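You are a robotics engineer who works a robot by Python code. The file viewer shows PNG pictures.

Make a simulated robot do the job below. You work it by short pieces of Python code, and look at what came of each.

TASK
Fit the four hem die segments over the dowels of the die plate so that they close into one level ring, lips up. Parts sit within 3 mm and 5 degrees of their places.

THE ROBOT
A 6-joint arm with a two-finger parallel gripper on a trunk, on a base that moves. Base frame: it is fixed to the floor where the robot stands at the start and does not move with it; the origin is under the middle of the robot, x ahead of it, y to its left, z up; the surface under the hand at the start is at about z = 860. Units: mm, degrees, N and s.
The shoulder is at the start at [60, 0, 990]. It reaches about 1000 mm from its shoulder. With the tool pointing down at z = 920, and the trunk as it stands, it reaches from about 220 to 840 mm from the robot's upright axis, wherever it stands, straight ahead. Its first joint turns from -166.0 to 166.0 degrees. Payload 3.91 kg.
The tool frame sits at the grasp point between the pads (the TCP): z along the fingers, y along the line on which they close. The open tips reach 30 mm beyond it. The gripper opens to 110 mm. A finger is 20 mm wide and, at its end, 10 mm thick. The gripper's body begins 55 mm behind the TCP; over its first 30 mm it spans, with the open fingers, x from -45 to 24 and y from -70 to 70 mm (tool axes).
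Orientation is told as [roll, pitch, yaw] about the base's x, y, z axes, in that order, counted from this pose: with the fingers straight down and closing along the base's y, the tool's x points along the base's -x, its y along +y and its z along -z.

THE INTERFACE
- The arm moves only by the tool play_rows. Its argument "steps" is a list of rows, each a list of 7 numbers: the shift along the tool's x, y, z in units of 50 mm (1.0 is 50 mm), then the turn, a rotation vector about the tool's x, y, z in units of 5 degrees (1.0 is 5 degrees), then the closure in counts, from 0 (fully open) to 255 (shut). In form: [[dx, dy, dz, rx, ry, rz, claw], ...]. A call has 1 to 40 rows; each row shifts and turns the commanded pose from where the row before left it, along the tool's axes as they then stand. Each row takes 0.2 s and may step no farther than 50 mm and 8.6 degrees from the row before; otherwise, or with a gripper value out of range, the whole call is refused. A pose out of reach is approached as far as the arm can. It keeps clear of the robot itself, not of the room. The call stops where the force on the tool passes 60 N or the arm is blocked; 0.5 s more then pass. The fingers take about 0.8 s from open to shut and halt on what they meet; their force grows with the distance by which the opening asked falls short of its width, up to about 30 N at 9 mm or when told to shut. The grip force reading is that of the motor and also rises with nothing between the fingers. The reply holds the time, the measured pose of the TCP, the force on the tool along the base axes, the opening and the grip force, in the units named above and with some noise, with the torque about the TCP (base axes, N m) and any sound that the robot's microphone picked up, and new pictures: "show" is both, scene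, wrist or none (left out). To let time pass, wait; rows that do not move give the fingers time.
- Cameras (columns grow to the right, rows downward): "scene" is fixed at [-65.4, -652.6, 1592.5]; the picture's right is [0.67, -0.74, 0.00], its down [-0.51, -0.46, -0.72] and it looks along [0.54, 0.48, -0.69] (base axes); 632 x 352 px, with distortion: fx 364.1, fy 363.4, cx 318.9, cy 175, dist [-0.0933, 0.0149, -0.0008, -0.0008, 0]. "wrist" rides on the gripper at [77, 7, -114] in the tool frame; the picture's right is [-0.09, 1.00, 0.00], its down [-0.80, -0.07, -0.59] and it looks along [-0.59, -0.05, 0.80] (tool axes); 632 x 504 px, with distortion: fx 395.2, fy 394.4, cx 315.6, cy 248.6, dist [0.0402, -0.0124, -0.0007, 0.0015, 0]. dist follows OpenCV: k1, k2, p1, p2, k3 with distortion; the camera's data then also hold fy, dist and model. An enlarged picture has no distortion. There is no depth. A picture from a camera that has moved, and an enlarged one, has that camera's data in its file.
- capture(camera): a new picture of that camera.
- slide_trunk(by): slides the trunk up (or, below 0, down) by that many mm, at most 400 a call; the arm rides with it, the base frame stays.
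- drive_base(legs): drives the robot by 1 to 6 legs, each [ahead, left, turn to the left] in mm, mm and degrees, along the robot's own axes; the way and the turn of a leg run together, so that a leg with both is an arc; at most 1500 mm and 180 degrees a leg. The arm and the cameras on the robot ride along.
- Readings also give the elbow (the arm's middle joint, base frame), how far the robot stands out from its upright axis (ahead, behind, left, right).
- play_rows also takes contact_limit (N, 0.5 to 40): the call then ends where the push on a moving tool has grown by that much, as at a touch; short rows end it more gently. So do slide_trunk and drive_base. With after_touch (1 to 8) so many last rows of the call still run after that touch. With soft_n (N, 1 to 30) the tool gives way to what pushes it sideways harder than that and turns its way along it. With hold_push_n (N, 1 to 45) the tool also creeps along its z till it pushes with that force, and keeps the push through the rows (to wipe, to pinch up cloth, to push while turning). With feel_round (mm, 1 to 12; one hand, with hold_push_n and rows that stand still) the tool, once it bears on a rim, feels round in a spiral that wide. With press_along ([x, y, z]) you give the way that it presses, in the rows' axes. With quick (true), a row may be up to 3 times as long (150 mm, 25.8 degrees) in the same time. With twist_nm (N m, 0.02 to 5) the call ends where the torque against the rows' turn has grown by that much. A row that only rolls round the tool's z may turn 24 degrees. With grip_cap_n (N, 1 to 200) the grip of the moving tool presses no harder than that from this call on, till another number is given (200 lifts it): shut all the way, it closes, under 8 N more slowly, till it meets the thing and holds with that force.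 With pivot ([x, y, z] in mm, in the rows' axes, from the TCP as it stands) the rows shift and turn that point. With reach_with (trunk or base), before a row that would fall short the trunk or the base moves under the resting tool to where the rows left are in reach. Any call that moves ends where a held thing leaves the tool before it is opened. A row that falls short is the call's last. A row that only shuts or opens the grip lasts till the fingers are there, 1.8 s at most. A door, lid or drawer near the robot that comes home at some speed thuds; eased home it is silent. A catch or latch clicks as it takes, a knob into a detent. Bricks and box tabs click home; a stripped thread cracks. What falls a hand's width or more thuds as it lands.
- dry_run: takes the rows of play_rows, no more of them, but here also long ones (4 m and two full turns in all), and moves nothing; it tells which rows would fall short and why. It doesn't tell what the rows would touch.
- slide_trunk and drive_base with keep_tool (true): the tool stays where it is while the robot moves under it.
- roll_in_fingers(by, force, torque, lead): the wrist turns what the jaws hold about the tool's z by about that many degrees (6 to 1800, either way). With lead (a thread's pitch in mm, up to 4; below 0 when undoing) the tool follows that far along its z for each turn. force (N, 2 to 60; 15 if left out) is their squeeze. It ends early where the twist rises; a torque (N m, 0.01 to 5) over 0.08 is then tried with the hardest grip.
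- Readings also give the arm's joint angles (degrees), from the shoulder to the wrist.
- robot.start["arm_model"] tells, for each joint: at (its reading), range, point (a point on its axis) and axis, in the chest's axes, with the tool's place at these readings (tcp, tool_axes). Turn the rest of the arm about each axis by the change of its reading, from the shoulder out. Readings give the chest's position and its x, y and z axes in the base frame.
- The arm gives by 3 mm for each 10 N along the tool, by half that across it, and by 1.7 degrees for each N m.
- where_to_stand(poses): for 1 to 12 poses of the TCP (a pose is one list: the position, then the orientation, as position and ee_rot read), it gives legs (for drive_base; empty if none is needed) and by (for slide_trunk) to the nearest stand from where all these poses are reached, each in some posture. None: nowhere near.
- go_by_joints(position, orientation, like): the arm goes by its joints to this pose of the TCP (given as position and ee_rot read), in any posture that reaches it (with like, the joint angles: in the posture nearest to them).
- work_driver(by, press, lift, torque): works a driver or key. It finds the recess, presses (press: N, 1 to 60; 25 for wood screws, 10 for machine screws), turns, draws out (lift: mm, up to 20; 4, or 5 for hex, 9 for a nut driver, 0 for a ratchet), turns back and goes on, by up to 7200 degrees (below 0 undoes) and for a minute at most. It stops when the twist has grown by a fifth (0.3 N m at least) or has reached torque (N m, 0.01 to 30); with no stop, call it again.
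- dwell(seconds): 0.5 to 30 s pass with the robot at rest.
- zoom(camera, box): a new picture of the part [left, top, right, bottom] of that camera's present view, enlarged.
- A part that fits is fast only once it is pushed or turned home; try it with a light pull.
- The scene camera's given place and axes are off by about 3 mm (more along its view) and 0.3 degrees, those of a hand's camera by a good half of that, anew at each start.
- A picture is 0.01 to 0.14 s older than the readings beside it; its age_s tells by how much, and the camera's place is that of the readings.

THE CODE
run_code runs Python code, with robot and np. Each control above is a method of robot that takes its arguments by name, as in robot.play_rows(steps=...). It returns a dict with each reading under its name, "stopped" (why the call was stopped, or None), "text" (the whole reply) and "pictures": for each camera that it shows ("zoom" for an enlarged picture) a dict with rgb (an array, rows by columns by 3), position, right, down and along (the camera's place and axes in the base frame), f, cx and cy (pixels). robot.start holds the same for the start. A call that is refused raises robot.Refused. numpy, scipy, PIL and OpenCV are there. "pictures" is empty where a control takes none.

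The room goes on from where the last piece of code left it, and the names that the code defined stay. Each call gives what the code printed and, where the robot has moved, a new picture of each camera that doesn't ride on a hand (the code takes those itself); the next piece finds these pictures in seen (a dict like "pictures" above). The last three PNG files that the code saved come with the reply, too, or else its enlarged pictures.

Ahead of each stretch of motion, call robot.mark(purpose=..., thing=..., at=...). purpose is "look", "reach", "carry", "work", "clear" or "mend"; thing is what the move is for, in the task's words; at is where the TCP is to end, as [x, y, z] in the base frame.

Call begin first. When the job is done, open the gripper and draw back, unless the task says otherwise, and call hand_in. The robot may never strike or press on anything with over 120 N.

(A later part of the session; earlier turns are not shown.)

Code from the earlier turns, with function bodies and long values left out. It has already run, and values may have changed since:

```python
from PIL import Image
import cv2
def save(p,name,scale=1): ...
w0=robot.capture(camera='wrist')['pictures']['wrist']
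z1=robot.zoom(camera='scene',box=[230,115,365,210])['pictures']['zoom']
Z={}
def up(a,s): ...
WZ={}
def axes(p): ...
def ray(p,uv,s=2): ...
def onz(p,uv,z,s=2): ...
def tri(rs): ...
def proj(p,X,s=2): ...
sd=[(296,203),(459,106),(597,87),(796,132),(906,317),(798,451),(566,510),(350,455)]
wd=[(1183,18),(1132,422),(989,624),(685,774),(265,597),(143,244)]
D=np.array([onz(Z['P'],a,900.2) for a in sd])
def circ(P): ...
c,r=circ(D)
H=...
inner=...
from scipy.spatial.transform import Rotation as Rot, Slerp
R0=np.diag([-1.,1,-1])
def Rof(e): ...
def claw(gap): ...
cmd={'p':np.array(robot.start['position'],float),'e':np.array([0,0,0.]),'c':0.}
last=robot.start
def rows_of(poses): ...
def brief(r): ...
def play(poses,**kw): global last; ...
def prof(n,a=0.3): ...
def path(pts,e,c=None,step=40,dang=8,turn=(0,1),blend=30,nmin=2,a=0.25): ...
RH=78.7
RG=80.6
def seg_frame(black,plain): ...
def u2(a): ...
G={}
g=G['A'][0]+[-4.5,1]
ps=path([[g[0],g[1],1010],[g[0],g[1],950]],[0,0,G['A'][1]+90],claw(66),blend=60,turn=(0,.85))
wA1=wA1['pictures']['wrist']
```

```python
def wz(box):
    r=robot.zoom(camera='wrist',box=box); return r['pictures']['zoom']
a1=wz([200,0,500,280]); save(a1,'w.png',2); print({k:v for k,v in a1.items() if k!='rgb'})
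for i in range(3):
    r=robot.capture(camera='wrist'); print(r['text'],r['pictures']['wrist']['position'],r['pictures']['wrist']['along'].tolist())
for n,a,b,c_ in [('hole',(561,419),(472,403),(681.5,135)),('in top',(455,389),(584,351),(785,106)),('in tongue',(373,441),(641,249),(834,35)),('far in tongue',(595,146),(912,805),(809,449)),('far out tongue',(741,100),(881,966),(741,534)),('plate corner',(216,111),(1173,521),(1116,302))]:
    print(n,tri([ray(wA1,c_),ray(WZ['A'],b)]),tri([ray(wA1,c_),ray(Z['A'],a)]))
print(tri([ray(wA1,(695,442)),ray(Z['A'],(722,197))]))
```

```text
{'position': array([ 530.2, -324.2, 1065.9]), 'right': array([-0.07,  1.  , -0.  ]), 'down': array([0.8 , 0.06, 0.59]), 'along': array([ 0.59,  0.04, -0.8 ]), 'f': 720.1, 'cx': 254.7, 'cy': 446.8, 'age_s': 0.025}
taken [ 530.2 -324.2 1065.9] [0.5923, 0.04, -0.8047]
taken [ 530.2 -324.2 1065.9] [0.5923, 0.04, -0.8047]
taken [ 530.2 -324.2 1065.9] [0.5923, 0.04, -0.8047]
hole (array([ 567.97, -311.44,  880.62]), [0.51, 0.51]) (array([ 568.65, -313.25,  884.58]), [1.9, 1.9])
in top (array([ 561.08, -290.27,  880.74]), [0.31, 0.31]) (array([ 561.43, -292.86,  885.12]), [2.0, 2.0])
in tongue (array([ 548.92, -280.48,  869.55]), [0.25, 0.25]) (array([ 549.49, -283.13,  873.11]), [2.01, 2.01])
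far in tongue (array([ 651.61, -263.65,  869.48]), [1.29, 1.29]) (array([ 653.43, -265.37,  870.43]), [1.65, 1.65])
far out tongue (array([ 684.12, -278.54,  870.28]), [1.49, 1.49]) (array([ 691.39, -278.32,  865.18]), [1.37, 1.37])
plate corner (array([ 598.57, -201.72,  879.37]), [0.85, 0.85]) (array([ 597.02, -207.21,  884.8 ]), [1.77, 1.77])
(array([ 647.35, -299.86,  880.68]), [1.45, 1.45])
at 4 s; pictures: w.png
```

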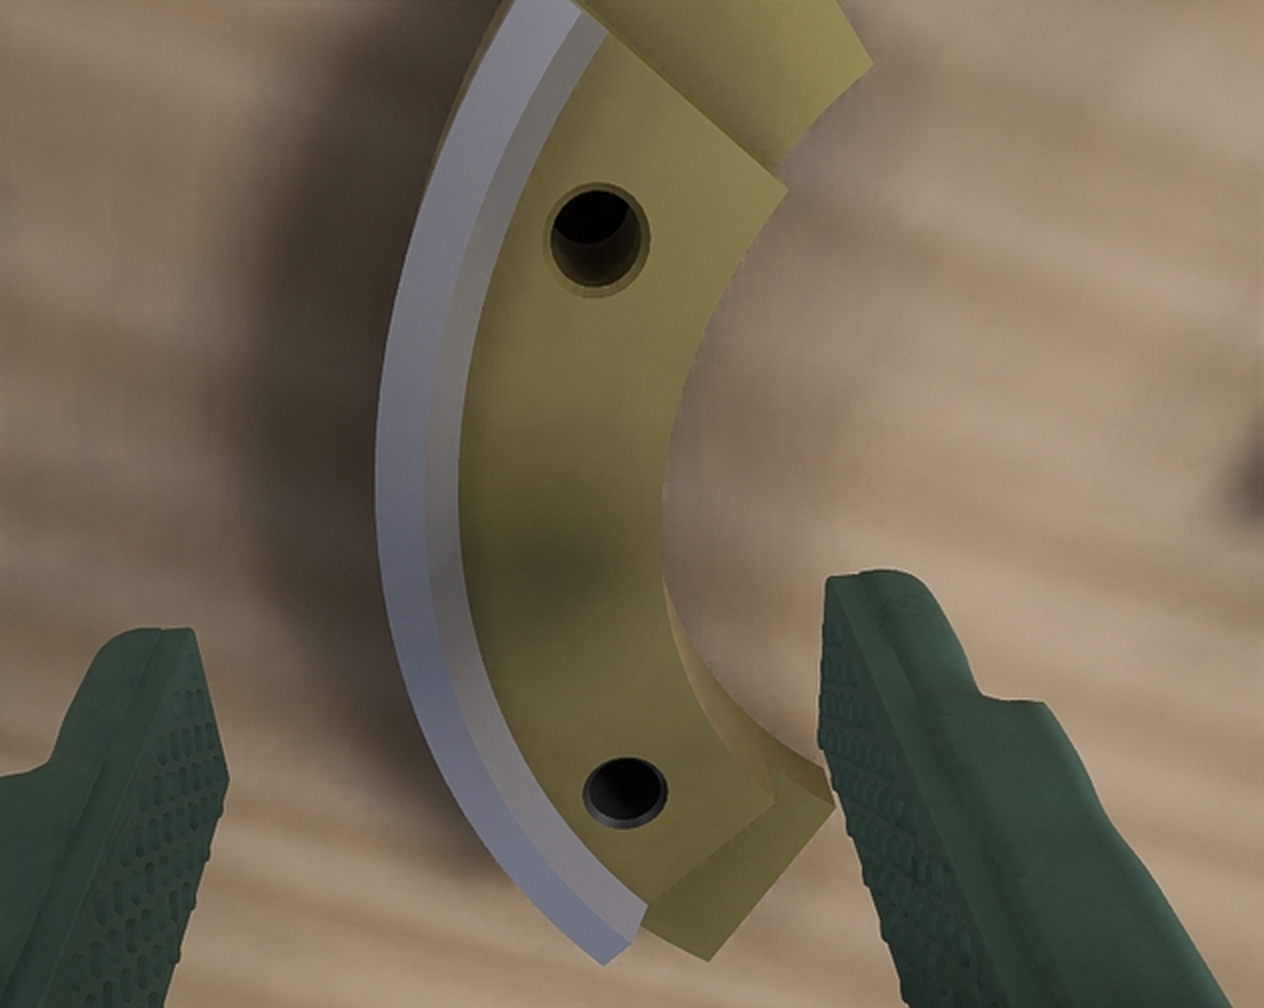

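```python
from scipy.optimize import least_squares
OBS=[]  # (name, picture, uv, viewid)
def ob(n,p,uv,view,s=2,sig=1.5): OBS.append((n,p,np.array(uv,float),view,s,sig))
for i,a in enumerate(sd): ob(f'd{i}',Z['P'],a,'S')
for i,a in enumerate(wd): ob(f'd{i}',WZ['P'],a,'w0')
for n,a,b,c_ in [('T_Ap',(561,419),(472,403),(597,239.5)),('T_Ain',(455,389),(584,351),(789,189)),('M_Ain',(373,441),(641,249),(874,63)),('M_Aout',(397,572),(435,95),None),('B_Aout',(393,612),(461,74),None),('M_Afin',(595,146),(912,805),(835,806)),('B_Afin',(588,186),(928,777),None),('M_Afout',(741,100),(881,966),(709,962)),('P_c',(216,111),(1173,521),None),('T_Ab',(722,197),None,(625,793))]:
    ob(n,Z['A'],a,'S')
    if b: ob(n,WZ['A'],b,'w0')
    if c_: ob(n,a1,c_,'w1')
ob('P_c',wA1,(1116,302),'w1',sig=2.5)
for n,a,b in [('T_Cb',(604,154),(147,793)),('T_Cin',(511,153),(201,695)),('M_Cin',(443,160),(324,651)),('B_Cin',(436,190),(362,631)),('M_Cout',(486,60),(474,852))]:
    ob(n,Z['C'],a,'S'); ob(n,WZ['C'],b,'w0')
ob('M_Cout',wA1,(273,97),'w1',sig=2.5)
ob('T_Bin',Z['B'],(865,260),'S'); ob('T_Bin',WZ['C'],(820,9),'w0')
for k in 'BCD':
    if k!='C': ob(f'T_{k}b',Z[k],H[k][0],'S')
    ob(f'T_{k}p',Z[k],H[k][1],'S')
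def corr(p,x):
    q=dict(p); M=axes(p); q['position']=np.array(p['position'])+M@x[:3]
    M=M@Rot.from_rotvec(x[3:6],degrees=True).as_matrix(); q['right'],q['down'],q['along']=M.T; return q
Z0={'d':900.,'T':881.,'M':869.,'B':857.,'P':877.}
def BA():
    global CAL,PT,ZL
    names=sorted({o[0] for o in OBS}); views=sorted({o[3] for o in OBS}-{'S'}); zs=list(Z0)
    x0=[0.]*12+[0.]*6*len(views)+[Z0[k] for k in zs]; n0=len(x0)
    for n in names:
        o=[o for o in OBS if o[0]==n][-1]; x0+=list(onz(o[1],o[2],Z0[n[0]],o[4])[:2])
    def pt(x,n): i=names.index(n); return np.r_[x[n0+2*i:n0+2*i+2],x[n0-len(zs)+zs.index(n[0])]]
    def cam(x,v): return x[:6] if v=='S' else x[6:12]+x[12+6*views.index(v):18+6*views.index(v)]
    def f(x):
        r=[x[:6]/[3,3,5,.3,.3,.3],x[6:12]/[1.5,1.5,2.5,.17,.17,.17]]+[x[12+6*i:18+6*i]/[.3,.3,.3,.06,.06,.06] for i in range(len(views))]
        for n,p,uv,v,s,sig in OBS: r.append((proj(corr(p,cam(x,v)),pt(x,n),s)[0]-uv)/sig)
        return np.concatenate(r)
    S=least_squares(f,x0); x=S.x; sd_=np.sqrt(np.diag(np.linalg.inv(S.jac.T@S.jac)))
    CAL={'S':x[:6],'W':x[6:12],**{v:cam(x,v) for v in views}}; PT={n:pt(x,n) for n in names}; ZL=dict(zip(zs,x[n0-len(zs):n0].round(2)))
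    print('cost',S.cost,len(S.fun),'max',np.abs(S.fun).max()); print(CAL); print('sd',sd_[:12]); print(ZL,sd_[n0-len(zs):n0])
BA()
for n in PT:
    if n[0]=='d' or n[-1] in 'bp': print(n,PT[n])
for k in 'ABCD':
    cc,a=seg_frame(PT[f'T_{k}b'],PT[f'T_{k}p']); G[k]=(cc+RG*u2(a),a); print(k,cc,G[k],np.linalg.norm(PT[f'T_{k}b']-PT[f'T_{k}p']))
cc,a=seg_frame(PT['T_Ab'],PT['T_Ap'])
for n in PT:
    if n[2:3]=='A': print(n,np.linalg.norm(PT[n][:2]-cc).round(2),(np.degrees(np.arctan2(*(PT[n][:2]-cc)[::-1]))-a).round(1))
Rt=Rof(last['ee_rot'])
for q in (a1,corr(a1,CAL['w1'])):
    print('cam in tool',Rt.T@(q['position']-last['position']))
    print([Rt.T@(onz(q,uv,last['position'][2]-30)-last['position']) for uv in [(192,629),(229,779),(828,577),(818,740)]])
q=corr(a1,CAL['w1'])
print('hole dia',np.linalg.norm(onz(q,(551,238),880)-onz(q,(642,238),880)),np.linalg.norm(onz(q,(543,238),881)-onz(q,(651,238),881)))
```

```text
cost 12.735440367615947 140 max 1.4166263573071645
{'S': array([-0.78, -2.01,  3.54,  0.01, -0.03,  0.09]), 'W': array([-0.45,  0.25,  0.94, -0.24, -0.23, -0.14]), 'w0': array([-0.63,  0.39,  0.79, -0.29, -0.3 , -0.14]), 'w1': array([-0.28,  0.12,  1.11, -0.22, -0.2 , -0.15])}
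sd [2.17 2.02 2.65 0.1  0.12 0.11 1.38 1.37 2.14 0.11 0.09 0.11]
{'d': np.float64(904.52), 'T': np.float64(886.56), 'M': np.float64(874.25), 'B': np.float64(862.74), 'P': np.float64(882.12)} [2.07 2.03 2.04 2.06 2.07]
T_Ab [ 643.72 -300.69  886.56]
T_Ap [ 568.77 -312.94  886.56]
T_Bb [ 396.17 -262.82  886.56]
T_Bp [ 431.08 -260.71  886.56]
T_Cb [ 553.   -441.99  886.56]
T_Cp [ 482.14 -503.82  886.56]
T_Db [ 296.15 -435.64  886.56]
T_Dp [ 344.99 -408.6   886.56]
d0 [474.09  21.96 904.52]
d1 [527.15  19.75 904.52]
d2 [555.67  -0.5  904.52]
d3 [575.7  -49.95 904.52]
d4 [ 541.19 -117.23  904.52]
d5 [ 489.38 -129.95  904.52]
d6 [ 439.66 -104.56  904.52]
d7 [419.74 -54.65 904.52]
A [ 595.14 -238.78] (array([ 608.13, -318.33]), np.float64(-80.72391912084228)) 75.9436510017069
B [ 418.26 -338.36] (array([ 413.39, -257.91]), np.float64(93.46373104370635)) 34.975976357839045
C [ 476.08 -425.36] (array([ 529.07, -486.09]), np.float64(-48.89153342446669)) 94.04057895956053
D [ 356.21 -486.5 ] (array([ 317.17, -415.99]), np.float64(118.97051161447588)) 55.826780827872305
B_Afin 62.42 55.2
B_Aout 98.52 -55.2
M_Afin 62.41 55.1
M_Afout 98.42 55.5
M_Ain 62.69 -55.0
M_Aout 98.19 -55.2
T_Ab 78.7 28.8
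T_Ain 62.71 -41.2
T_Ap 78.7 -28.8
cam in tool [  78.32    4.79 -115.27]
[array([ 10.62, -36.85,  30.08]), array([ -8.92, -36.77,  30.05]), array([10.6 , 32.88, 29.96]), array([-9.7 , 32.54, 29.93])]
cam in tool [  77.6     4.44 -114.45]
[array([  9.57, -37.76,  30.08]), array([ -9.96, -37.7 ,  30.05]), array([ 9.71, 31.72, 29.96]), array([-10.53,  31.4 ,  29.93])]
hole dia 10.877013514036303 12.839169454779823
at 4 s; pictures: none, as the robot has not moved
```

```python
np.set_printoptions(precision=3,suppress=True,linewidth=150)
for i in range(2):
    r=robot.dwell(seconds=0.5); brief(r)
    p=robot.capture(camera='wrist')['pictures']['wrist']
    Rt=Rof(r['ee_rot']); print(p['position'],Rt.T@(p['position']-r['position']),(Rt.T@axes(p)).T.ravel())
print((Rof([0,0,0]).T@axes(w0)).T.ravel())
print(r['text'])
```

```text
{'time_s': 4.4, 'position': [608.1, -316.5, 950.5], 'ee_rot': [-0.1, 0.1, 9.3], 'wrist_force': [1.0, 0.2, -0.4], 'moment': [-0.01, 0.03, 0.01], 'finger_gap': 65.5, 'grip_force': 0.1, 'joint angles': [24.1, 49.7, 0.0, 56.6, -0.2, 73.6, -33.3], 'stopped': None}
[ 530.2 -324.2 1065.9] [  78.322    4.789 -115.272] [-0.09   0.996  0.002 -0.801 -0.071 -0.595 -0.592 -0.055  0.804]
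{'time_s': 4.9, 'position': [608.1, -316.5, 950.4], 'ee_rot': [-0.1, 0.1, 9.3], 'wrist_force': [-1.0, -0.2, -0.1], 'moment': [-0.01, 0.04, 0.0], 'finger_gap': 65.5, 'grip_force': 0.0, 'joint angles': [24.1, 49.7, 0.0, 56.6, -0.2, 73.6, -33.3], 'stopped': None}
[ 530.3 -324.2 1065.8] [  78.223    4.773 -115.272] [-0.09   0.996  0.001 -0.801 -0.072 -0.595 -0.592 -0.055  0.804]
[-0.088  0.996 -0.001 -0.802 -0.071 -0.592 -0.59  -0.051  0.806]
time_s: 4.9
position: [608.1, -316.5, 950.4]
ee_rot: [-0.1, 0.1, 9.3]
wrist_force: [-1.0, -0.2, -0.1]
mean force: [-0.08, -0.01, -0.1]
moment: [-0.01, 0.04, 0.0]
finger_gap: 65.5
grip_force: 0.0
joint angles: [24.1, 49.7, 0.0, 56.6, -0.2, 73.6, -33.3]
elbow: [331.2, -117.1, 1308.0]
trunk travel left (down, up): [-405.0, 135.0]
robot x, y, heading: [-2.1, -2.3, -0.1]
stands out: [684.0, 280.0, 280.0, 376.0]
chest position: [2.1, -1.5, 990.2]
chest axes: [[1.0, 0.0, -0.0015], [0.0, 1.0, 0.001], [0.0015, -0.001, 1.0]]
at 5 s; pictures: scene
```

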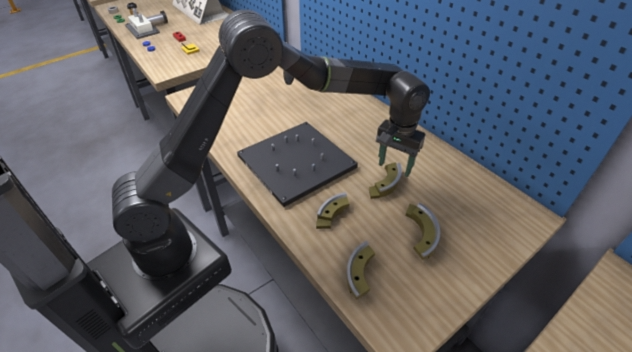

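```python
MC=np.array([[-0.089,0.996,0],[-0.8015,-0.071,-0.5935],[-0.591,-0.053,0.805]]).T
U,_,Vt=np.linalg.svd(MC); MC=U@Vt
def toolpose(p):
    R=axes(p)@MC.T; q=corr(p,CAL['W'])
    return q['position']-R@np.array([77,7.4,-113.]),Rot.from_matrix(R@R0).as_euler('xyz',degrees=True)
tp,te=toolpose(a1); print(tp,te)
d=G['A'][0]-tp[:2]; print(d)
tgt=cmd['p']+[d[0],d[1],-56]
ps=path([tgt],cmd['e'],step=18)
robot.mark(purpose='reach',thing='hem die segment with two low tongues',at=tgt.tolist())
play(ps+[(tgt,cmd['e'],cmd['c']),(tgt,cmd['e'],255)])
a2=wz([170,50,490,320]); save(a2,'w.png',2); print(toolpose(a2))
```

```text
[ 608.237 -319.912  952.317] [-0.186  0.001  9.23 ]
[-0.106  1.583]
{'time_s': 7.3, 'position': [606.7, -316.1, 893.8], 'ee_rot': [0.3, 0.1, 9.1], 'wrist_force': [0.0, -1.1, 0.1], 'moment': [0.28, 0.04, -0.08], 'finger_gap': 37.0, 'grip_force': 29.8, 'joint angles': [24.1, 53.3, 0.0, 59.5, 0.1, 67.4, -33.2], 'stopped': None}
(array([ 608.91 , -317.993,  896.159]), array([ 0.247, -0.001,  9.135]))
at 7 s; pictures: scene, w.png
```

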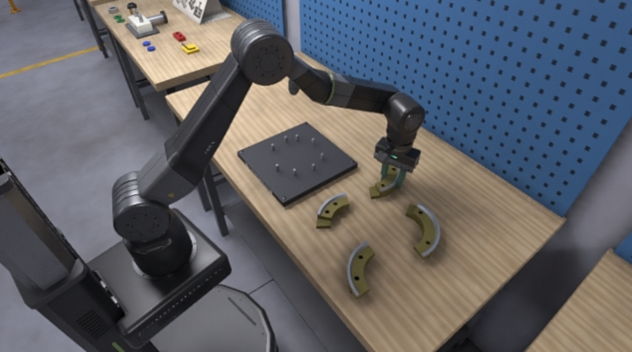

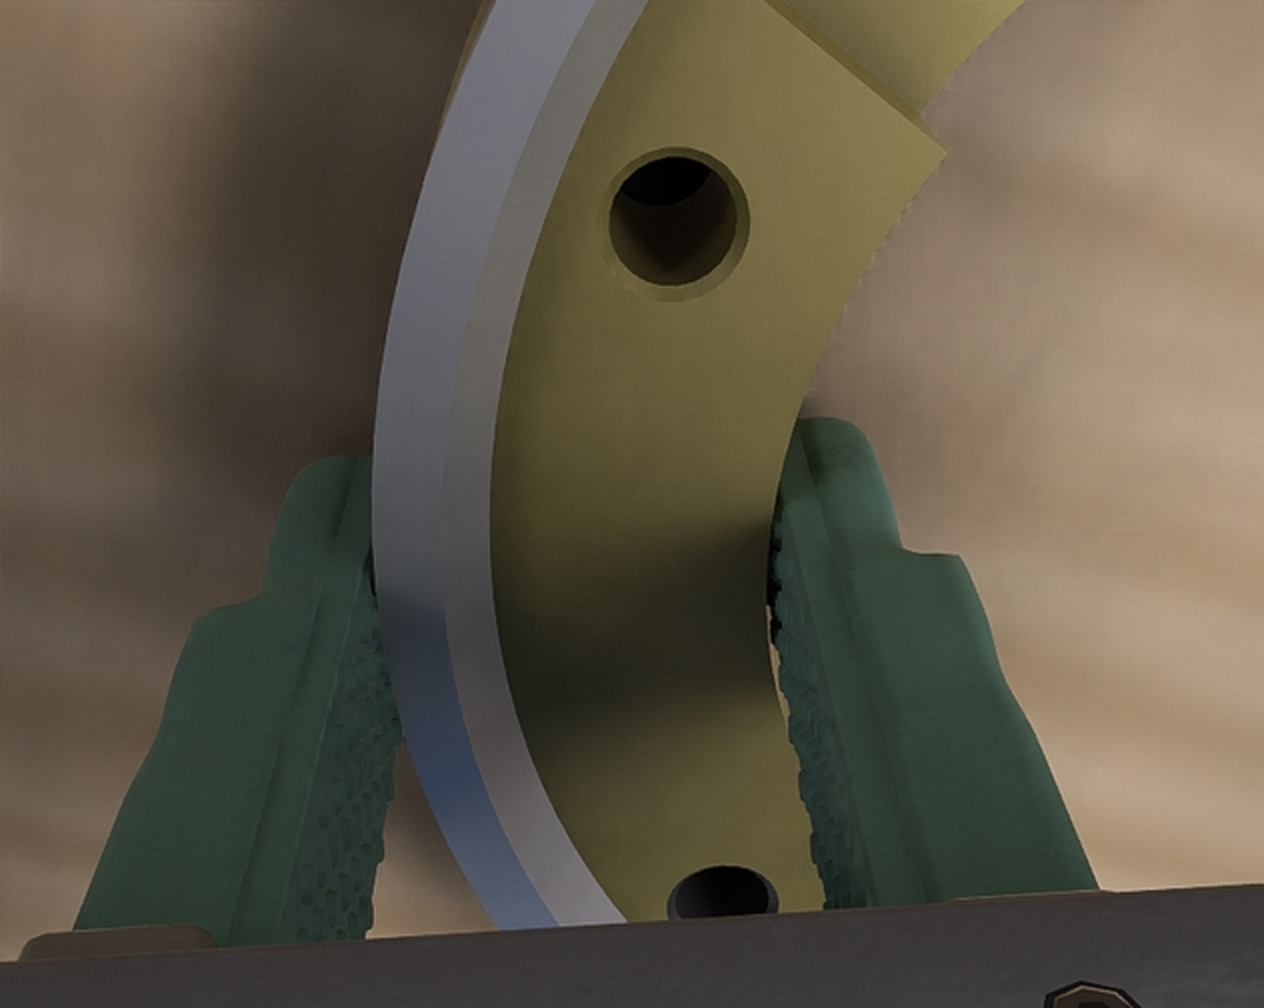

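```python
PAIR={'A':('d3','d4'),'B':('d1','d2'),'C':('d7','d0'),'D':('d5','d6')}
def place_of(k):
    cc,a=seg_frame(PT[PAIR[k][0]],PT[PAIR[k][1]]); return cc+RG*u2(a),a
t,a=place_of('A'); print(t,a)
v=t+42*u2(a)
robot.mark(purpose='carry',thing='hem die segment with two low tongues',at=[t[0],t[1],914])
play(path([[cmd['p'][0],cmd['p'][1],965],[v[0],v[1],965]],[0,0,a+90],step=30,turn=(.15,1),blend=35))
w=robot.capture(camera='wrist')['pictures']['wrist']; save(w,'w0.png',2)
a3=wz([260,50,580,320]); save(a3,'w.png',2); print(toolpose(a3),cmd)
```

```text
[568.743 -88.874] -27.157251001847246
{'time_s': 10.2, 'position': [604.6, -108.1, 965.6], 'ee_rot': [0.2, 0.0, 62.8], 'wrist_force': [0.1, 0.1, -9.3], 'moment': [-0.02, -0.07, 0.0], 'finger_gap': 36.8, 'grip_force': 30.2, 'joint angles': [4.5, 39.4, 0.0, 72.7, 0.0, 68.0, -67.3], 'stopped': None}
(array([ 605.395, -107.686,  965.976]), array([ 0.237, -0.086, 62.999])) {'p': array([ 606.113, -108.044,  965.   ]), 'e': array([ 0.   ,  0.   , 62.843]), 'c': 255}
at 10 s; pictures: scene, w0.png, w.png
```

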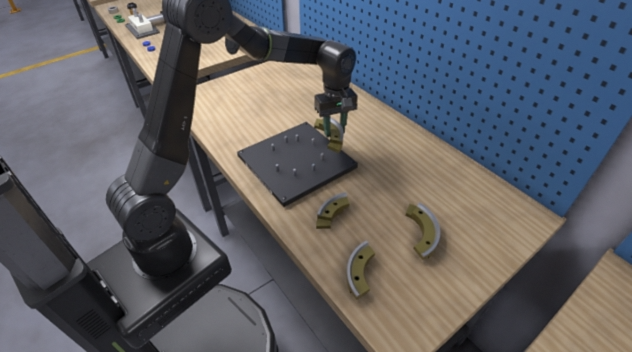

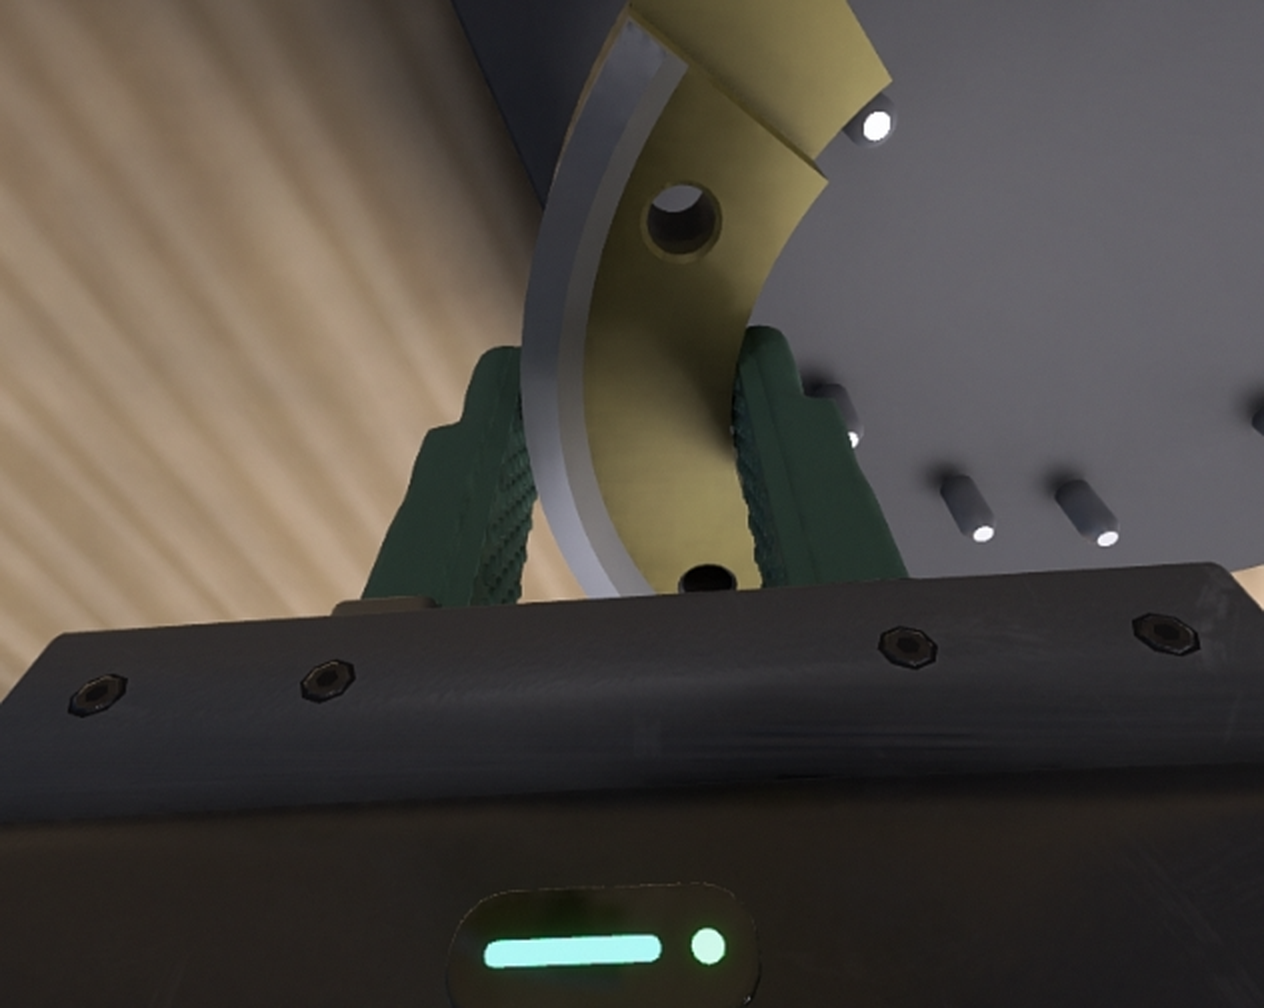

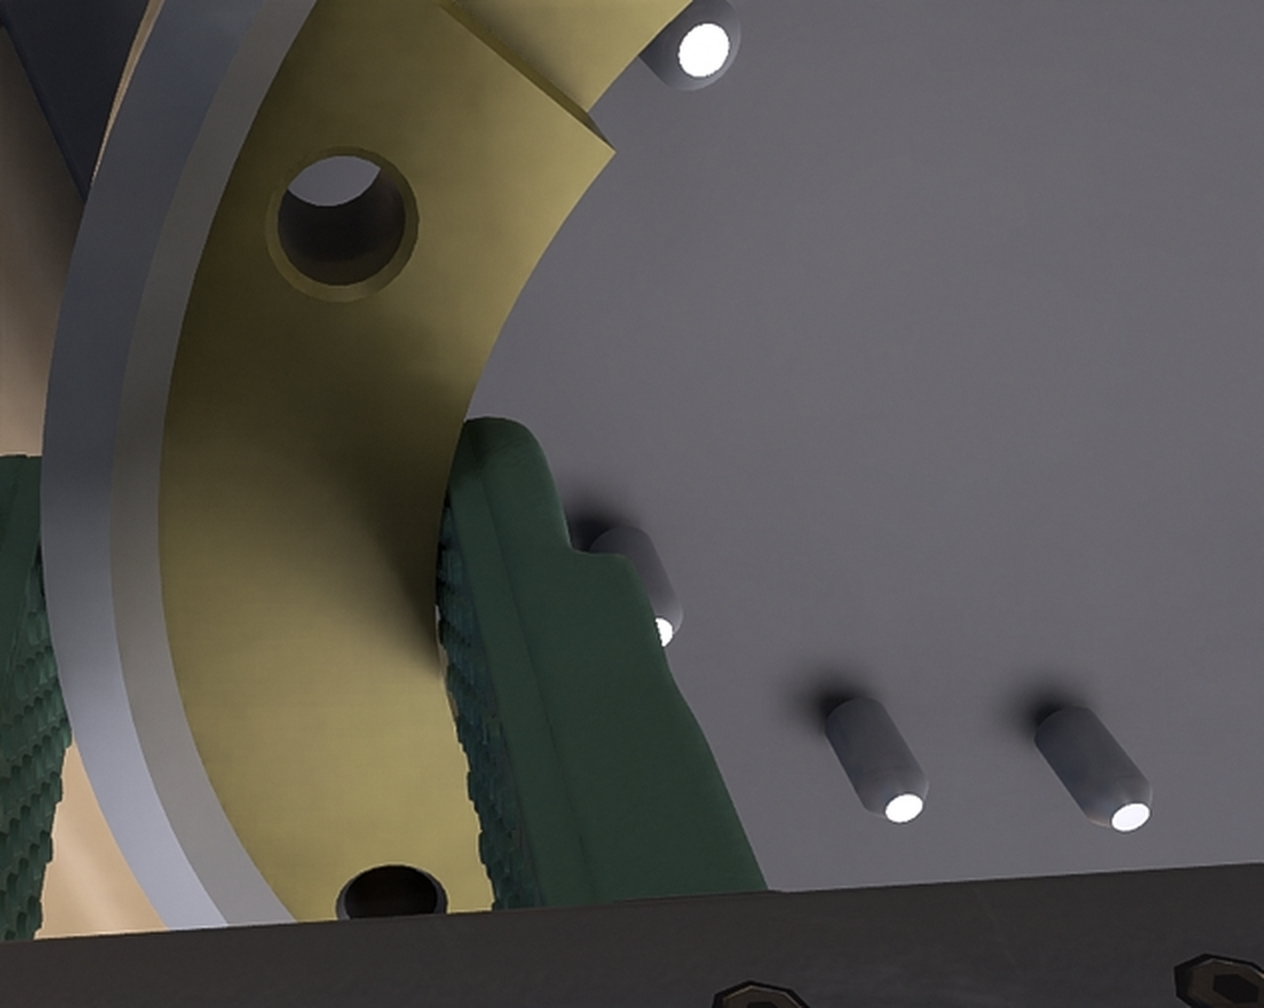

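```python
from scipy import ndimage as ni
def blob(p,uv,r=22,s=2):
    g=np.asarray(p['rgb']).astype(float).mean(2); u,v=int(uv[0]/s),int(uv[1]/s)
    y0,x0=max(v-r,0),max(u-r,0); sub=g[y0:v+r,x0:u+r]; th=(g[v,u]+np.median(sub))/2+0.15*(g[v,u]-np.median(sub))
    lab,_=ni.label(sub>th); m=lab==lab[v-y0,u-x0]; cy,cx=ni.center_of_mass(m)
    return np.array([(cx+x0+.5)*s-.5,(cy+y0+.5)*s-.5])
for n,uv in [('d4',(703,49)),('d2',(904,807)),('d1',(1130,816))]:
    b=blob(a3,uv); print(n,b,onz(corr(a3,CAL['W']),b,ZL['d']),PT[n]); ob(n,a3,b,'w3',sig=1)
ob('d3',a3,(653,633),'w3',sig=3)
ob('T_A2p',a2,(674,224),'w2');ob('T_A2b',a2,(723,905),'w2')
BA()
for i in range(8): print(PT[f'd{i}'])
print(circ(np.array([PT[f'd{i}'] for i in range(8)])))
for k in 'ABCD': print(k,np.linalg.norm(PT[PAIR[k][0]]-PT[PAIR[k][1]]),np.linalg.norm(PT[f'T_{k}b']-PT[f'T_{k}p']))
print(PT['T_Ap'],PT['T_A2p'],PT['T_Ab'],PT['T_A2b'])
q2=corr(a2,CAL['w2']); q3=corr(a3,CAL['w3'])
for n in ('T_A2b','T_A2p'):
    c_=axes(q2).T@(PT[n]-q2['position']); X=q3['position']+axes(q3)@c_; print(n,X,proj(q3,X))
```

```text
d4 [703.569  49.776] [ 541.741 -116.313  904.52 ] [ 541.188 -117.228  904.519]
d2 [903.713 808.028] [556.16    0.266 904.52 ] [555.668  -0.501 904.519]
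d1 [1130.031  816.679] [527.52   20.233 904.52 ] [527.154  19.754 904.519]
cost 13.47382503954074 164 max 1.3508376480797686
{'S': array([-1.554, -1.958,  3.316,  0.016, -0.04 ,  0.085]), 'W': array([ 0.246, -0.04 ,  0.353, -0.23 , -0.222, -0.127]), 'w0': array([ 0.068,  0.094,  0.189, -0.274, -0.288, -0.136]), 'w1': array([ 0.434, -0.165,  0.583, -0.214, -0.184, -0.146]), 'w2': array([ 0.246, -0.04 ,  0.353, -0.23 , -0.222, -0.127]), 'w3': array([ 0.246, -0.05 ,  0.292, -0.23 , -0.223, -0.116])}
sd [1.951 1.969 1.918 0.096 0.11  0.101 0.606 1.12  1.552 0.103 0.088 0.106]
{'d': np.float64(904.5), 'T': np.float64(886.62), 'M': np.float64(874.32), 'B': np.float64(862.8), 'P': np.float64(882.19)} [1.919 1.923 1.94  1.958 1.969]
[473.491  22.866 904.504]
[526.515  20.579 904.504]
[555.169   0.441 904.504]
[575.13  -49.095 904.504]
[ 540.702 -116.355  904.504]
[ 488.793 -129.145  904.504]
[ 439.077 -103.74   904.504]
[419.143 -53.815 904.504]
(array([497.108, -51.602]), np.float64(78.01931321870974))
A 75.56020321440207 75.99529396956972
B 35.02217264002778 34.98442018180007
C 93.98822896804243 94.05477491157885
D 55.83035430586474 55.839113500946375
[ 568.197 -312.197  886.625] [ 569.126 -312.437  886.625] [ 643.197 -299.939  886.625] [ 644.058 -298.815  886.625]
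T_A2b [610.625 -68.016 956.539] [[391.6 905. ]]
T_A2p [ 577.427 -136.56   956.426] [[342.6 224. ]]
at 10 s; pictures: none, as the robot has not moved
```

```python
RH=78.1; RG=80.1
def held_from(pic,b,p,z,view='W'):
    q=corr(pic,CAL[view]); return [axes(q).T@(onz(q,uv,z)-q['position']) for uv in (b,p)]
HELD=held_from(a2,(723,905),(674,224),ZL['T'])
def err(pic,k,view='W'):
    q=corr(pic,CAL[view]); hb,hp=[q['position']+axes(q)@c_ for c_ in HELD]; db,dp=[PT[n] for n in PAIR[k]]
    an=lambda v:np.degrees(np.arctan2(v[1],v[0]))
    da=(an(db-dp)-an(hb-hp)+180)%360-180
    tp,te=toolpose(pic); m=(hb+hp)/2; Rz=Rot.from_euler('z',da,degrees=True).as_matrix()
    d=(db+dp)/2-(tp+Rz@(m-tp))
    print('tool',tp,te,'hole err',(db-hb)[:2],(dp-hp)[:2],'shift',d[:2],'turn',round(da,2),'bottom over tips',round(m[2]-23.9-ZL['d'],1))
    return d[:2],da,m[2]-23.9-ZL['d']
d,da,h=err(a3,'A','w3')
tgt=cmd['p']+[d[0],d[1],-(h-4)]
play(path([tgt+[0,0,12],tgt],cmd['e']+[0,0,da],step=14,blend=10))
a4=wz([260,50,580,320]); save(a4,'w.png',2); err(a4,'A')
print([(i,proj(corr(a4,CAL['W']),PT[f'd{i}'])) for i in range(8)])
s1=robot.zoom(camera='scene',box=[280,115,360,175])['pictures']['zoom']; save(s1,'s.png',2)
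```

```text
tool [ 604.498 -107.809  966.279] [ 0.237 -0.086 62.999] hole err [-35.496  18.917] [-36.726  20.204] shift [-36.235  19.331] turn -1.26 bottom over tips 28.1
{'time_s': 11.6, 'position': [570.7, -88.3, 942.8], 'ee_rot': [0.0, 0.0, 61.7], 'wrist_force': [-0.6, 0.3, -8.1], 'moment': [-0.04, -0.08, 0.02], 'finger_gap': 36.8, 'grip_force': 29.8, 'joint angles': [2.5, 37.0, 0.0, 81.2, -0.1, 61.6, -64.2], 'stopped': None}
tool [571.146 -89.733 942.497] [-0.028 -0.075 61.687] hole err [-3.111  0.978] [-2.791  1.492] shift [-2.947  1.242] turn 0.04 bottom over tips 4.2
[(0, array([[1368.669,  775.994]])), (1, array([[953.256, 929.113]])), (2, array([[703.336, 922.932]])), (3, array([[400.747, 747.896]])), (4, array([[362.07 , 128.664]])), (5, array([[ 832.058, -378.852]])), (6, array([[1559.872, -477.884]])), (7, array([[1870.311,  -40.478]]))]
at 12 s; pictures: scene, w.png, s.png
```

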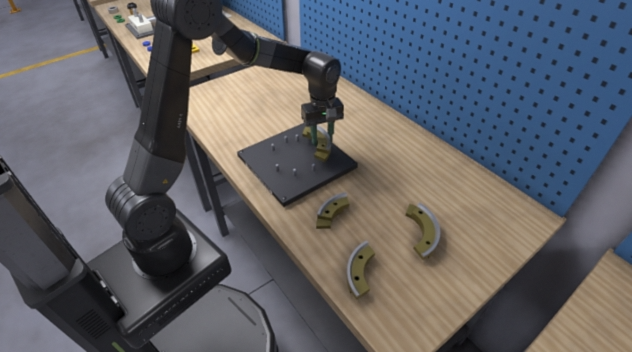

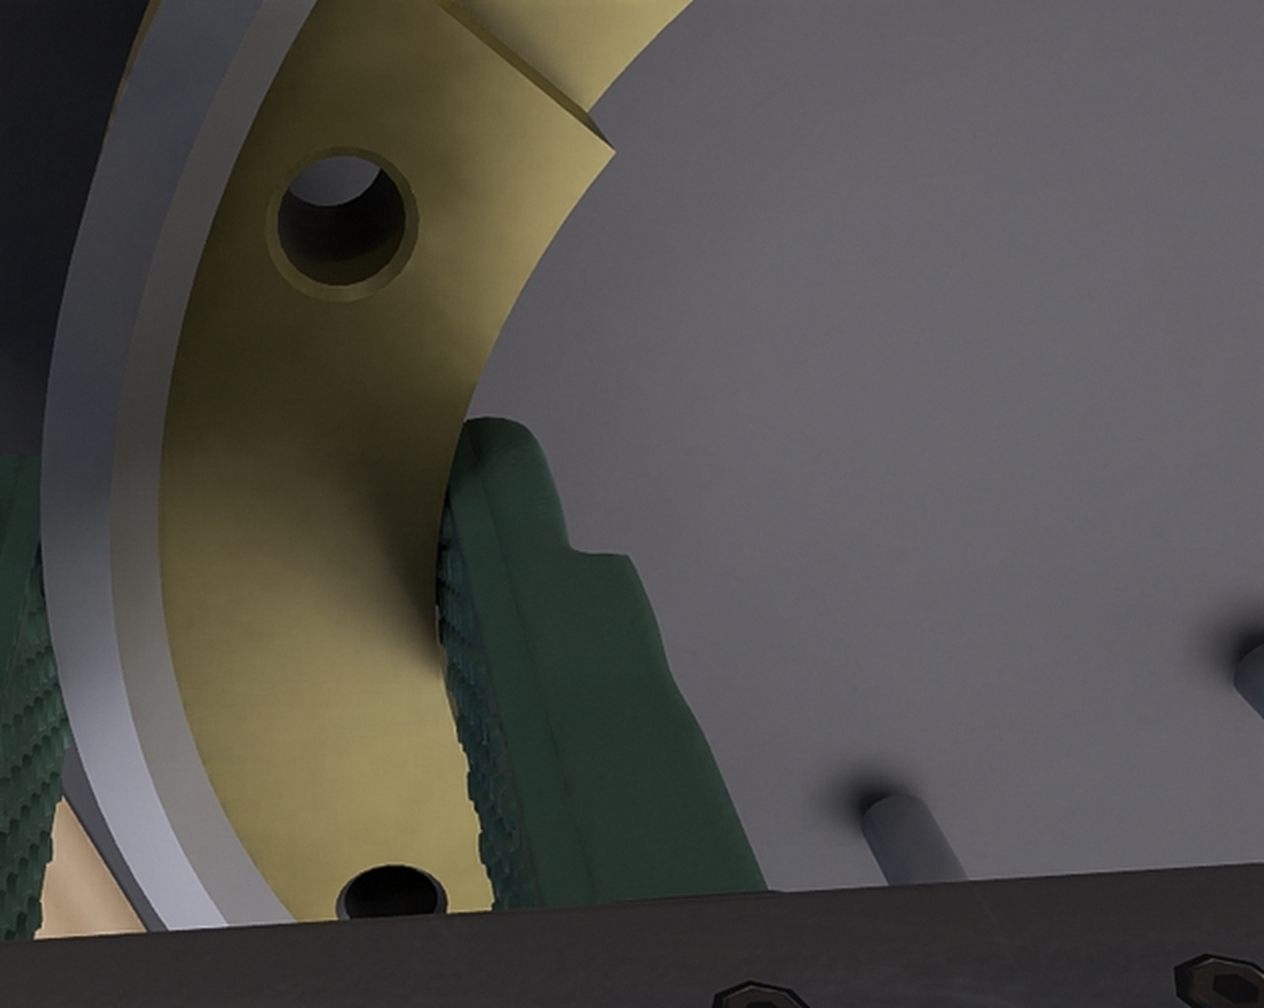

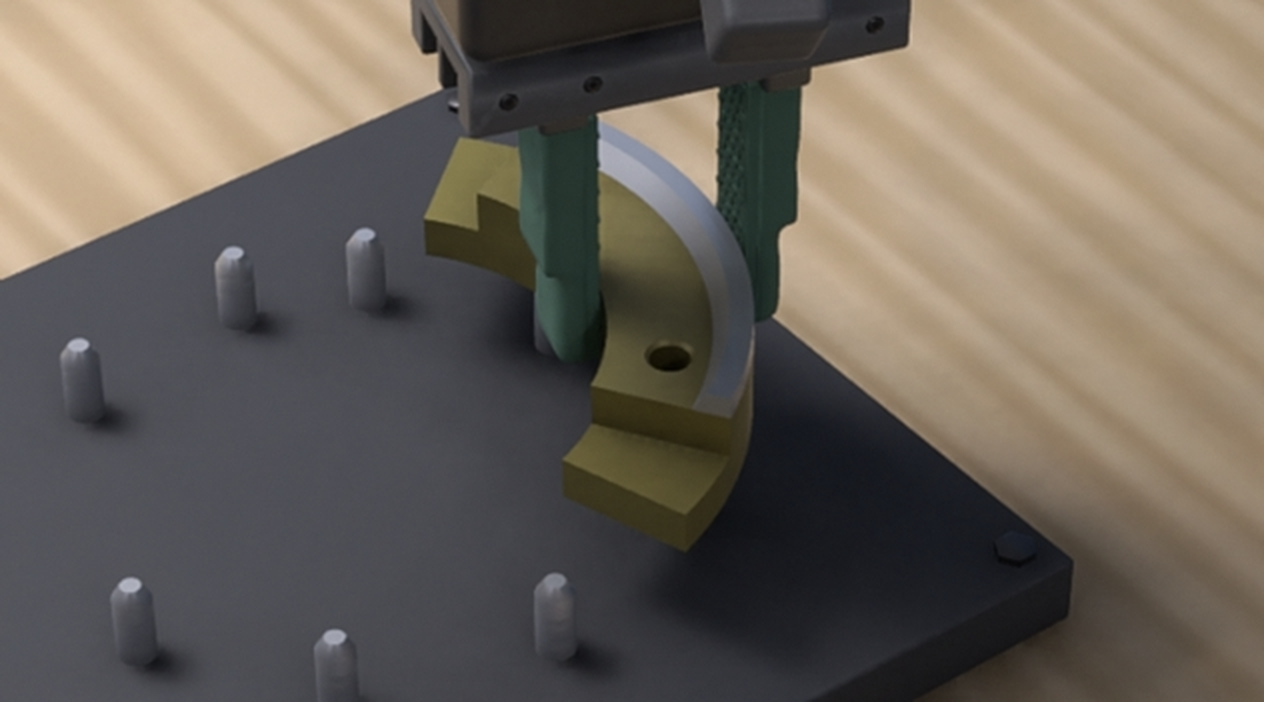

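```python
def ring(c,r,n=40): 
    t=np.linspace(0,2*np.pi,n); return np.array(c)+np.c_[r*np.cos(t),r*np.sin(t),0*t]
def overlay(p,q,curves,name):
    im=np.ascontiguousarray(up(p['rgb'],2))
    for C,col in curves:
        for uv in proj(q,C):
            if abs(uv).max()<3000: cv2.circle(im,(int(round(uv[0])),int(round(uv[1]))),1,col,-1)
    Image.fromarray(im).save(name)
def dowel_curves(): return [(ring(PT[f'd{i}'],2.5,16),(255,0,0)) for i in range(8)]+[(ring(np.r_[PT[f'd{i}'][:2],ZL['P']],5,24),(0,255,0)) for i in range(8)]
q=corr(a4,CAL['W']); hs=[q['position']+axes(q)@c_ for c_ in HELD]
qs=corr(s1,CAL['S']); print(hs,proj(qs,hs[1]),onz(qs,(669,355),hs[1][2]))
overlay(a4,q,dowel_curves()+[(ring(h_,6.3),(0,255,255)) for h_ in hs]+[(ring(hs[1]-[0,0,23],5.3),(0,255,255))],'w.png')
p=robot.capture(camera='wrist')['pictures']['wrist']; err(p,'A')
```

```text
[array([578.241, -50.072, 932.643]), array([ 543.493, -117.847,  932.552])] [[671.006 363.32 ]] [ 545.575 -115.347  932.552]
tool [571.146 -89.733 942.497] [-0.028 -0.075 61.687] hole err [-3.111  0.978] [-2.791  1.492] shift [-2.947  1.242] turn 0.04 bottom over tips 4.2
at 12 s; pictures: w.png
```

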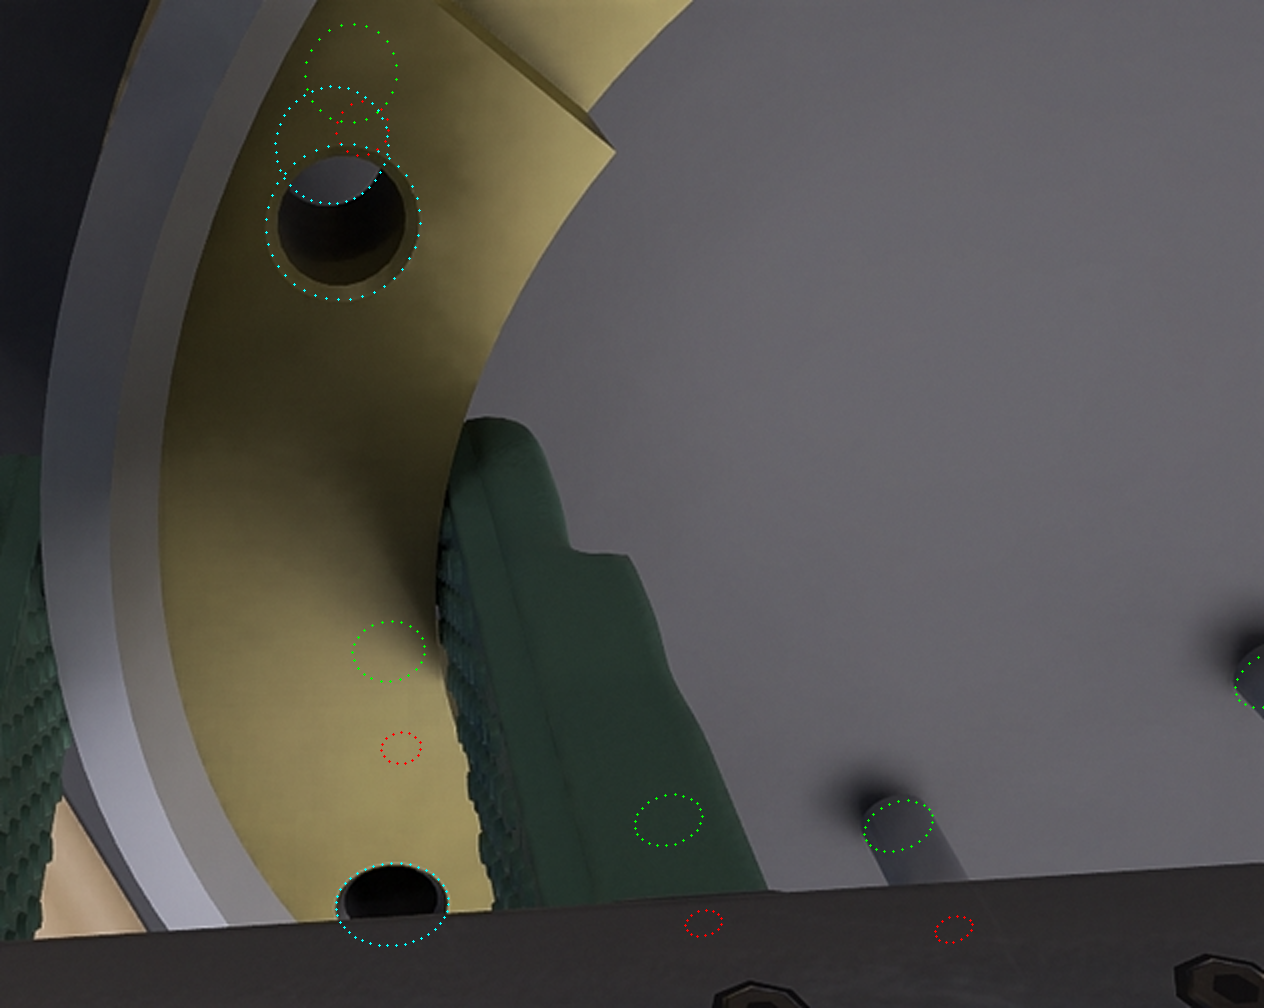

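```python
def wpic(): return robot.capture(camera='wrist')['pictures']['wrist']
d,da,h=err(a4,'A')
play(path([cmd['p']+[d[0],d[1],-3]],cmd['e'],step=5))
d,da,h=err(wpic(),'A')
if np.linalg.norm(d)<1.5:
    p0=cmd['p'].copy()
    ps=[(p0+[d[0]*.8,d[1]*.8,-z],cmd['e'],255) for z in (2,5,8,11)]
    r=play(ps,contact_limit=8); print(r['text'])
    err(wpic(),'A')
a5=wz([260,50,580,320]); save(a5,'w.png',2)
```

```text
tool [571.146 -89.733 942.497] [-0.028 -0.075 61.687] hole err [-3.111  0.978] [-2.791  1.492] shift [-2.947  1.242] turn 0.04 bottom over tips 4.2
{'time_s': 12.3, 'position': [567.6, -86.4, 939.9], 'ee_rot': [0.0, 0.0, 61.7], 'wrist_force': [-0.4, 0.3, -8.9], 'moment': [-0.04, -0.05, 0.03], 'finger_gap': 36.8, 'grip_force': 29.6, 'joint angles': [2.3, 36.8, 0.0, 82.2, -0.1, 60.9, -64.0], 'stopped': None}
tool [567.979 -87.612 939.746] [ 0.014 -0.041 61.742] hole err [ 0.105 -1.148] [ 0.358 -0.601] shift [ 0.23  -0.878] turn -0.02 bottom over tips 1.5
{'time_s': 13.7, 'position': [567.9, -87.0, 932.5], 'ee_rot': [0.0, 0.1, 61.8], 'wrist_force': [-1.0, -1.8, -8.6], 'moment': [-0.15, -0.05, 0.04], 'finger_gap': 36.8, 'grip_force': 29.8, 'joint angles': [2.4, 37.5, 0.0, 82.4, -0.2, 60.0, -64.0], 'stopped': "stopped in row 4: the force on the tool changed by as much as was asked; the commanded pose now lies on the row's line, as far along as the tool got"}
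time_s: 13.7
position: [567.9, -87.0, 932.5]
ee_rot: [0.0, 0.1, 61.8]
wrist_force: [-1.0, -1.8, -8.6]
moment: [-0.15, -0.05, 0.04]
finger_gap: 36.8
grip_force: 29.8
joint angles: [2.4, 37.5, 0.0, 82.4, -0.2, 60.0, -64.0]
elbow: [283.9, -9.0, 1363.4]
joints allow a turn about the tool's z of: [230.0, -100.0]
trunk travel left (down, up): [-405.0, 135.0]
robot x, y, heading: [-2.1, -2.3, -0.1]
stands out: [629.0, 280.0, 280.0, 280.0]
chest position: [1.4, -0.4, 989.9]
chest axes: [[1.0, -0.0001, -0.0018], [0.0001, 1.0, 0.0004], [0.0018, -0.0004, 1.0]]
stopped in row 4: the force on the tool changed by as much as was asked; the commanded pose now lies on the row's line, as far along as the tool got
tool [568.005 -87.902 932.915] [-0.025  0.134 61.812] hole err [ 0.135 -0.837] [ 0.306 -0.248] shift [ 0.212 -0.558] turn -0.09 bottom over tips -5.4
at 14 s; pictures: scene, w.png
```

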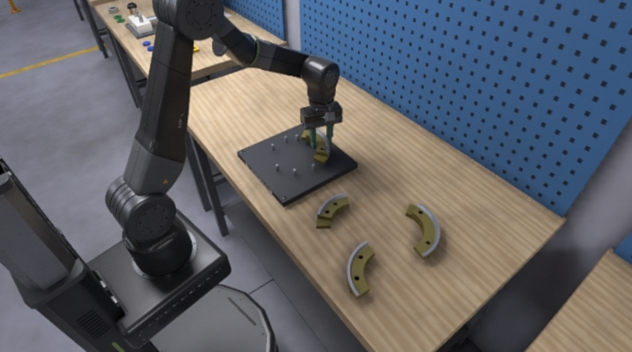

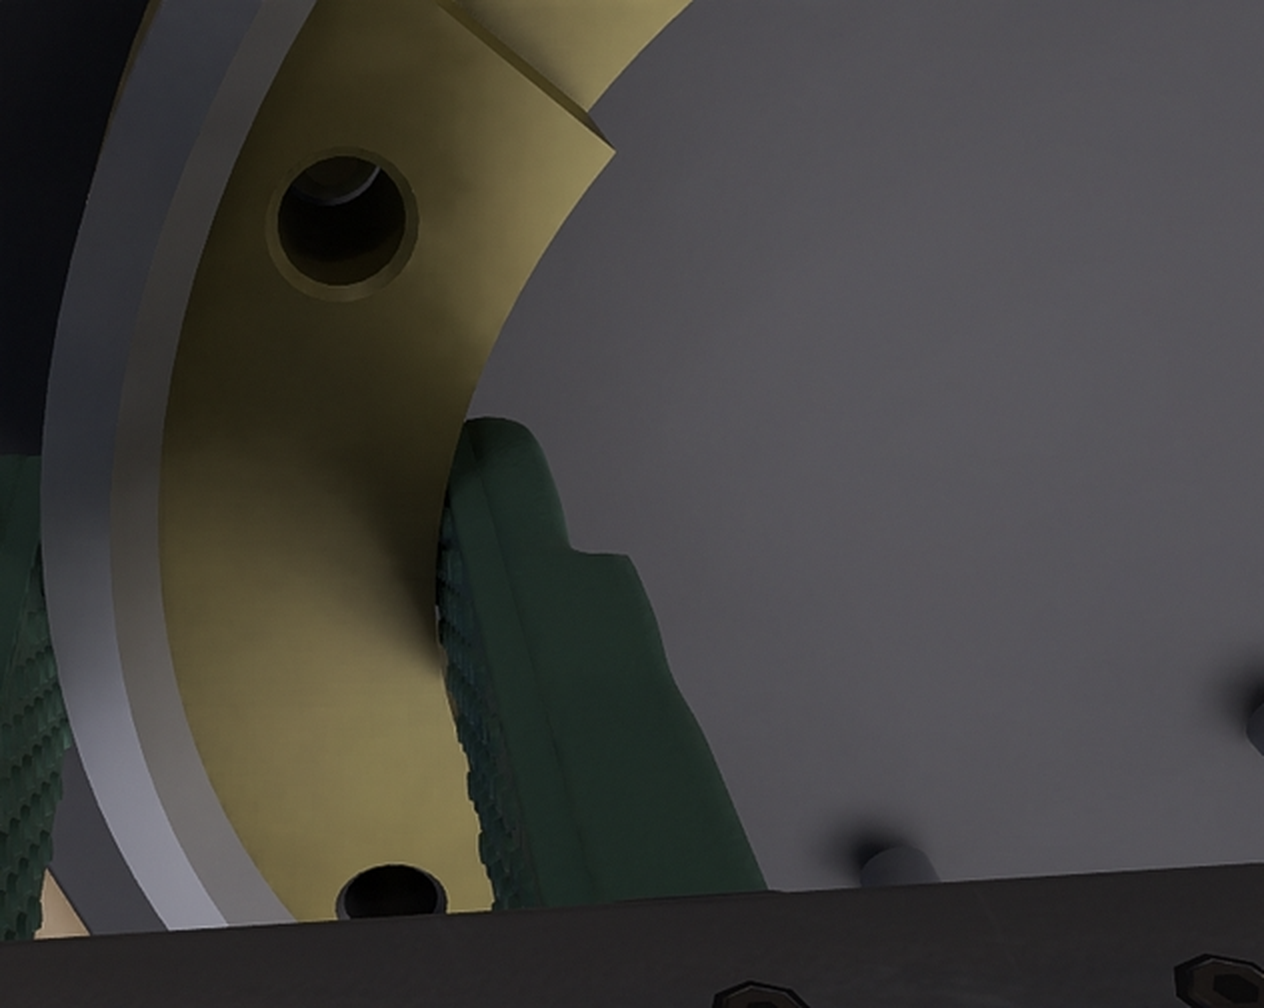

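```python
p0=cmd['p'].copy()
ps=[(p0+[0,-0.4,-z],cmd['e'],255) for z in (2,4,7,10,13,16,18,20,22,24)]
r=play(ps,contact_limit=16); print(r['text'])
err(wpic(),'A')
a5=wz([260,50,580,320]); save(a5,'w.png',2)
s1=robot.zoom(camera='scene',box=[280,125,360,185])['pictures']['zoom']; save(s1,'s.png',2)
```

```text
{'time_s': 16.5, 'position': [568.3, -88.0, 914.8], 'ee_rot': [0.4, 0.0, 61.6], 'wrist_force': [1.6, -0.7, -6.8], 'moment': [-0.04, -0.04, -0.03], 'finger_gap': 36.9, 'grip_force': 29.8, 'joint angles': [2.6, 39.1, 0.0, 83.0, 0.3, 58.2, -64.4], 'stopped': "stopped in row 10: the force on the tool changed by as much as was asked; the commanded pose now lies on the row's line, as far along as the tool got"}
time_s: 16.5
position: [568.3, -88.0, 914.8]
ee_rot: [0.4, 0.0, 61.6]
wrist_force: [1.6, -0.7, -6.8]
moment: [-0.04, -0.04, -0.03]
finger_gap: 36.9
grip_force: 29.8
joint angles: [2.6, 39.1, 0.0, 83.0, 0.3, 58.2, -64.4]
elbow: [291.2, -10.4, 1356.3]
joints allow a turn about the tool's z of: [230.0, -100.0]
trunk travel left (down, up): [-405.0, 135.0]
robot x, y, heading: [-2.1, -2.3, -0.1]
stands out: [629.0, 280.0, 280.0, 280.0]
chest position: [1.4, -0.1, 989.7]
chest axes: [[1.0, 0.0, -0.0019], [0.0, 1.0, 0.0002], [0.0019, -0.0002, 1.0]]
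stopped in row 10: the force on the tool changed by as much as was asked; the commanded pose now lies on the row's line, as far along as the tool got
tool [568.394 -89.118 915.197] [ 0.497 -0.047 61.786] hole err [-0.208  0.312] [-0.005  0.886] shift [-0.113  0.588] turn -0.06 bottom over tips -23.0
at 17 s; pictures: scene, w.png, s.png
```

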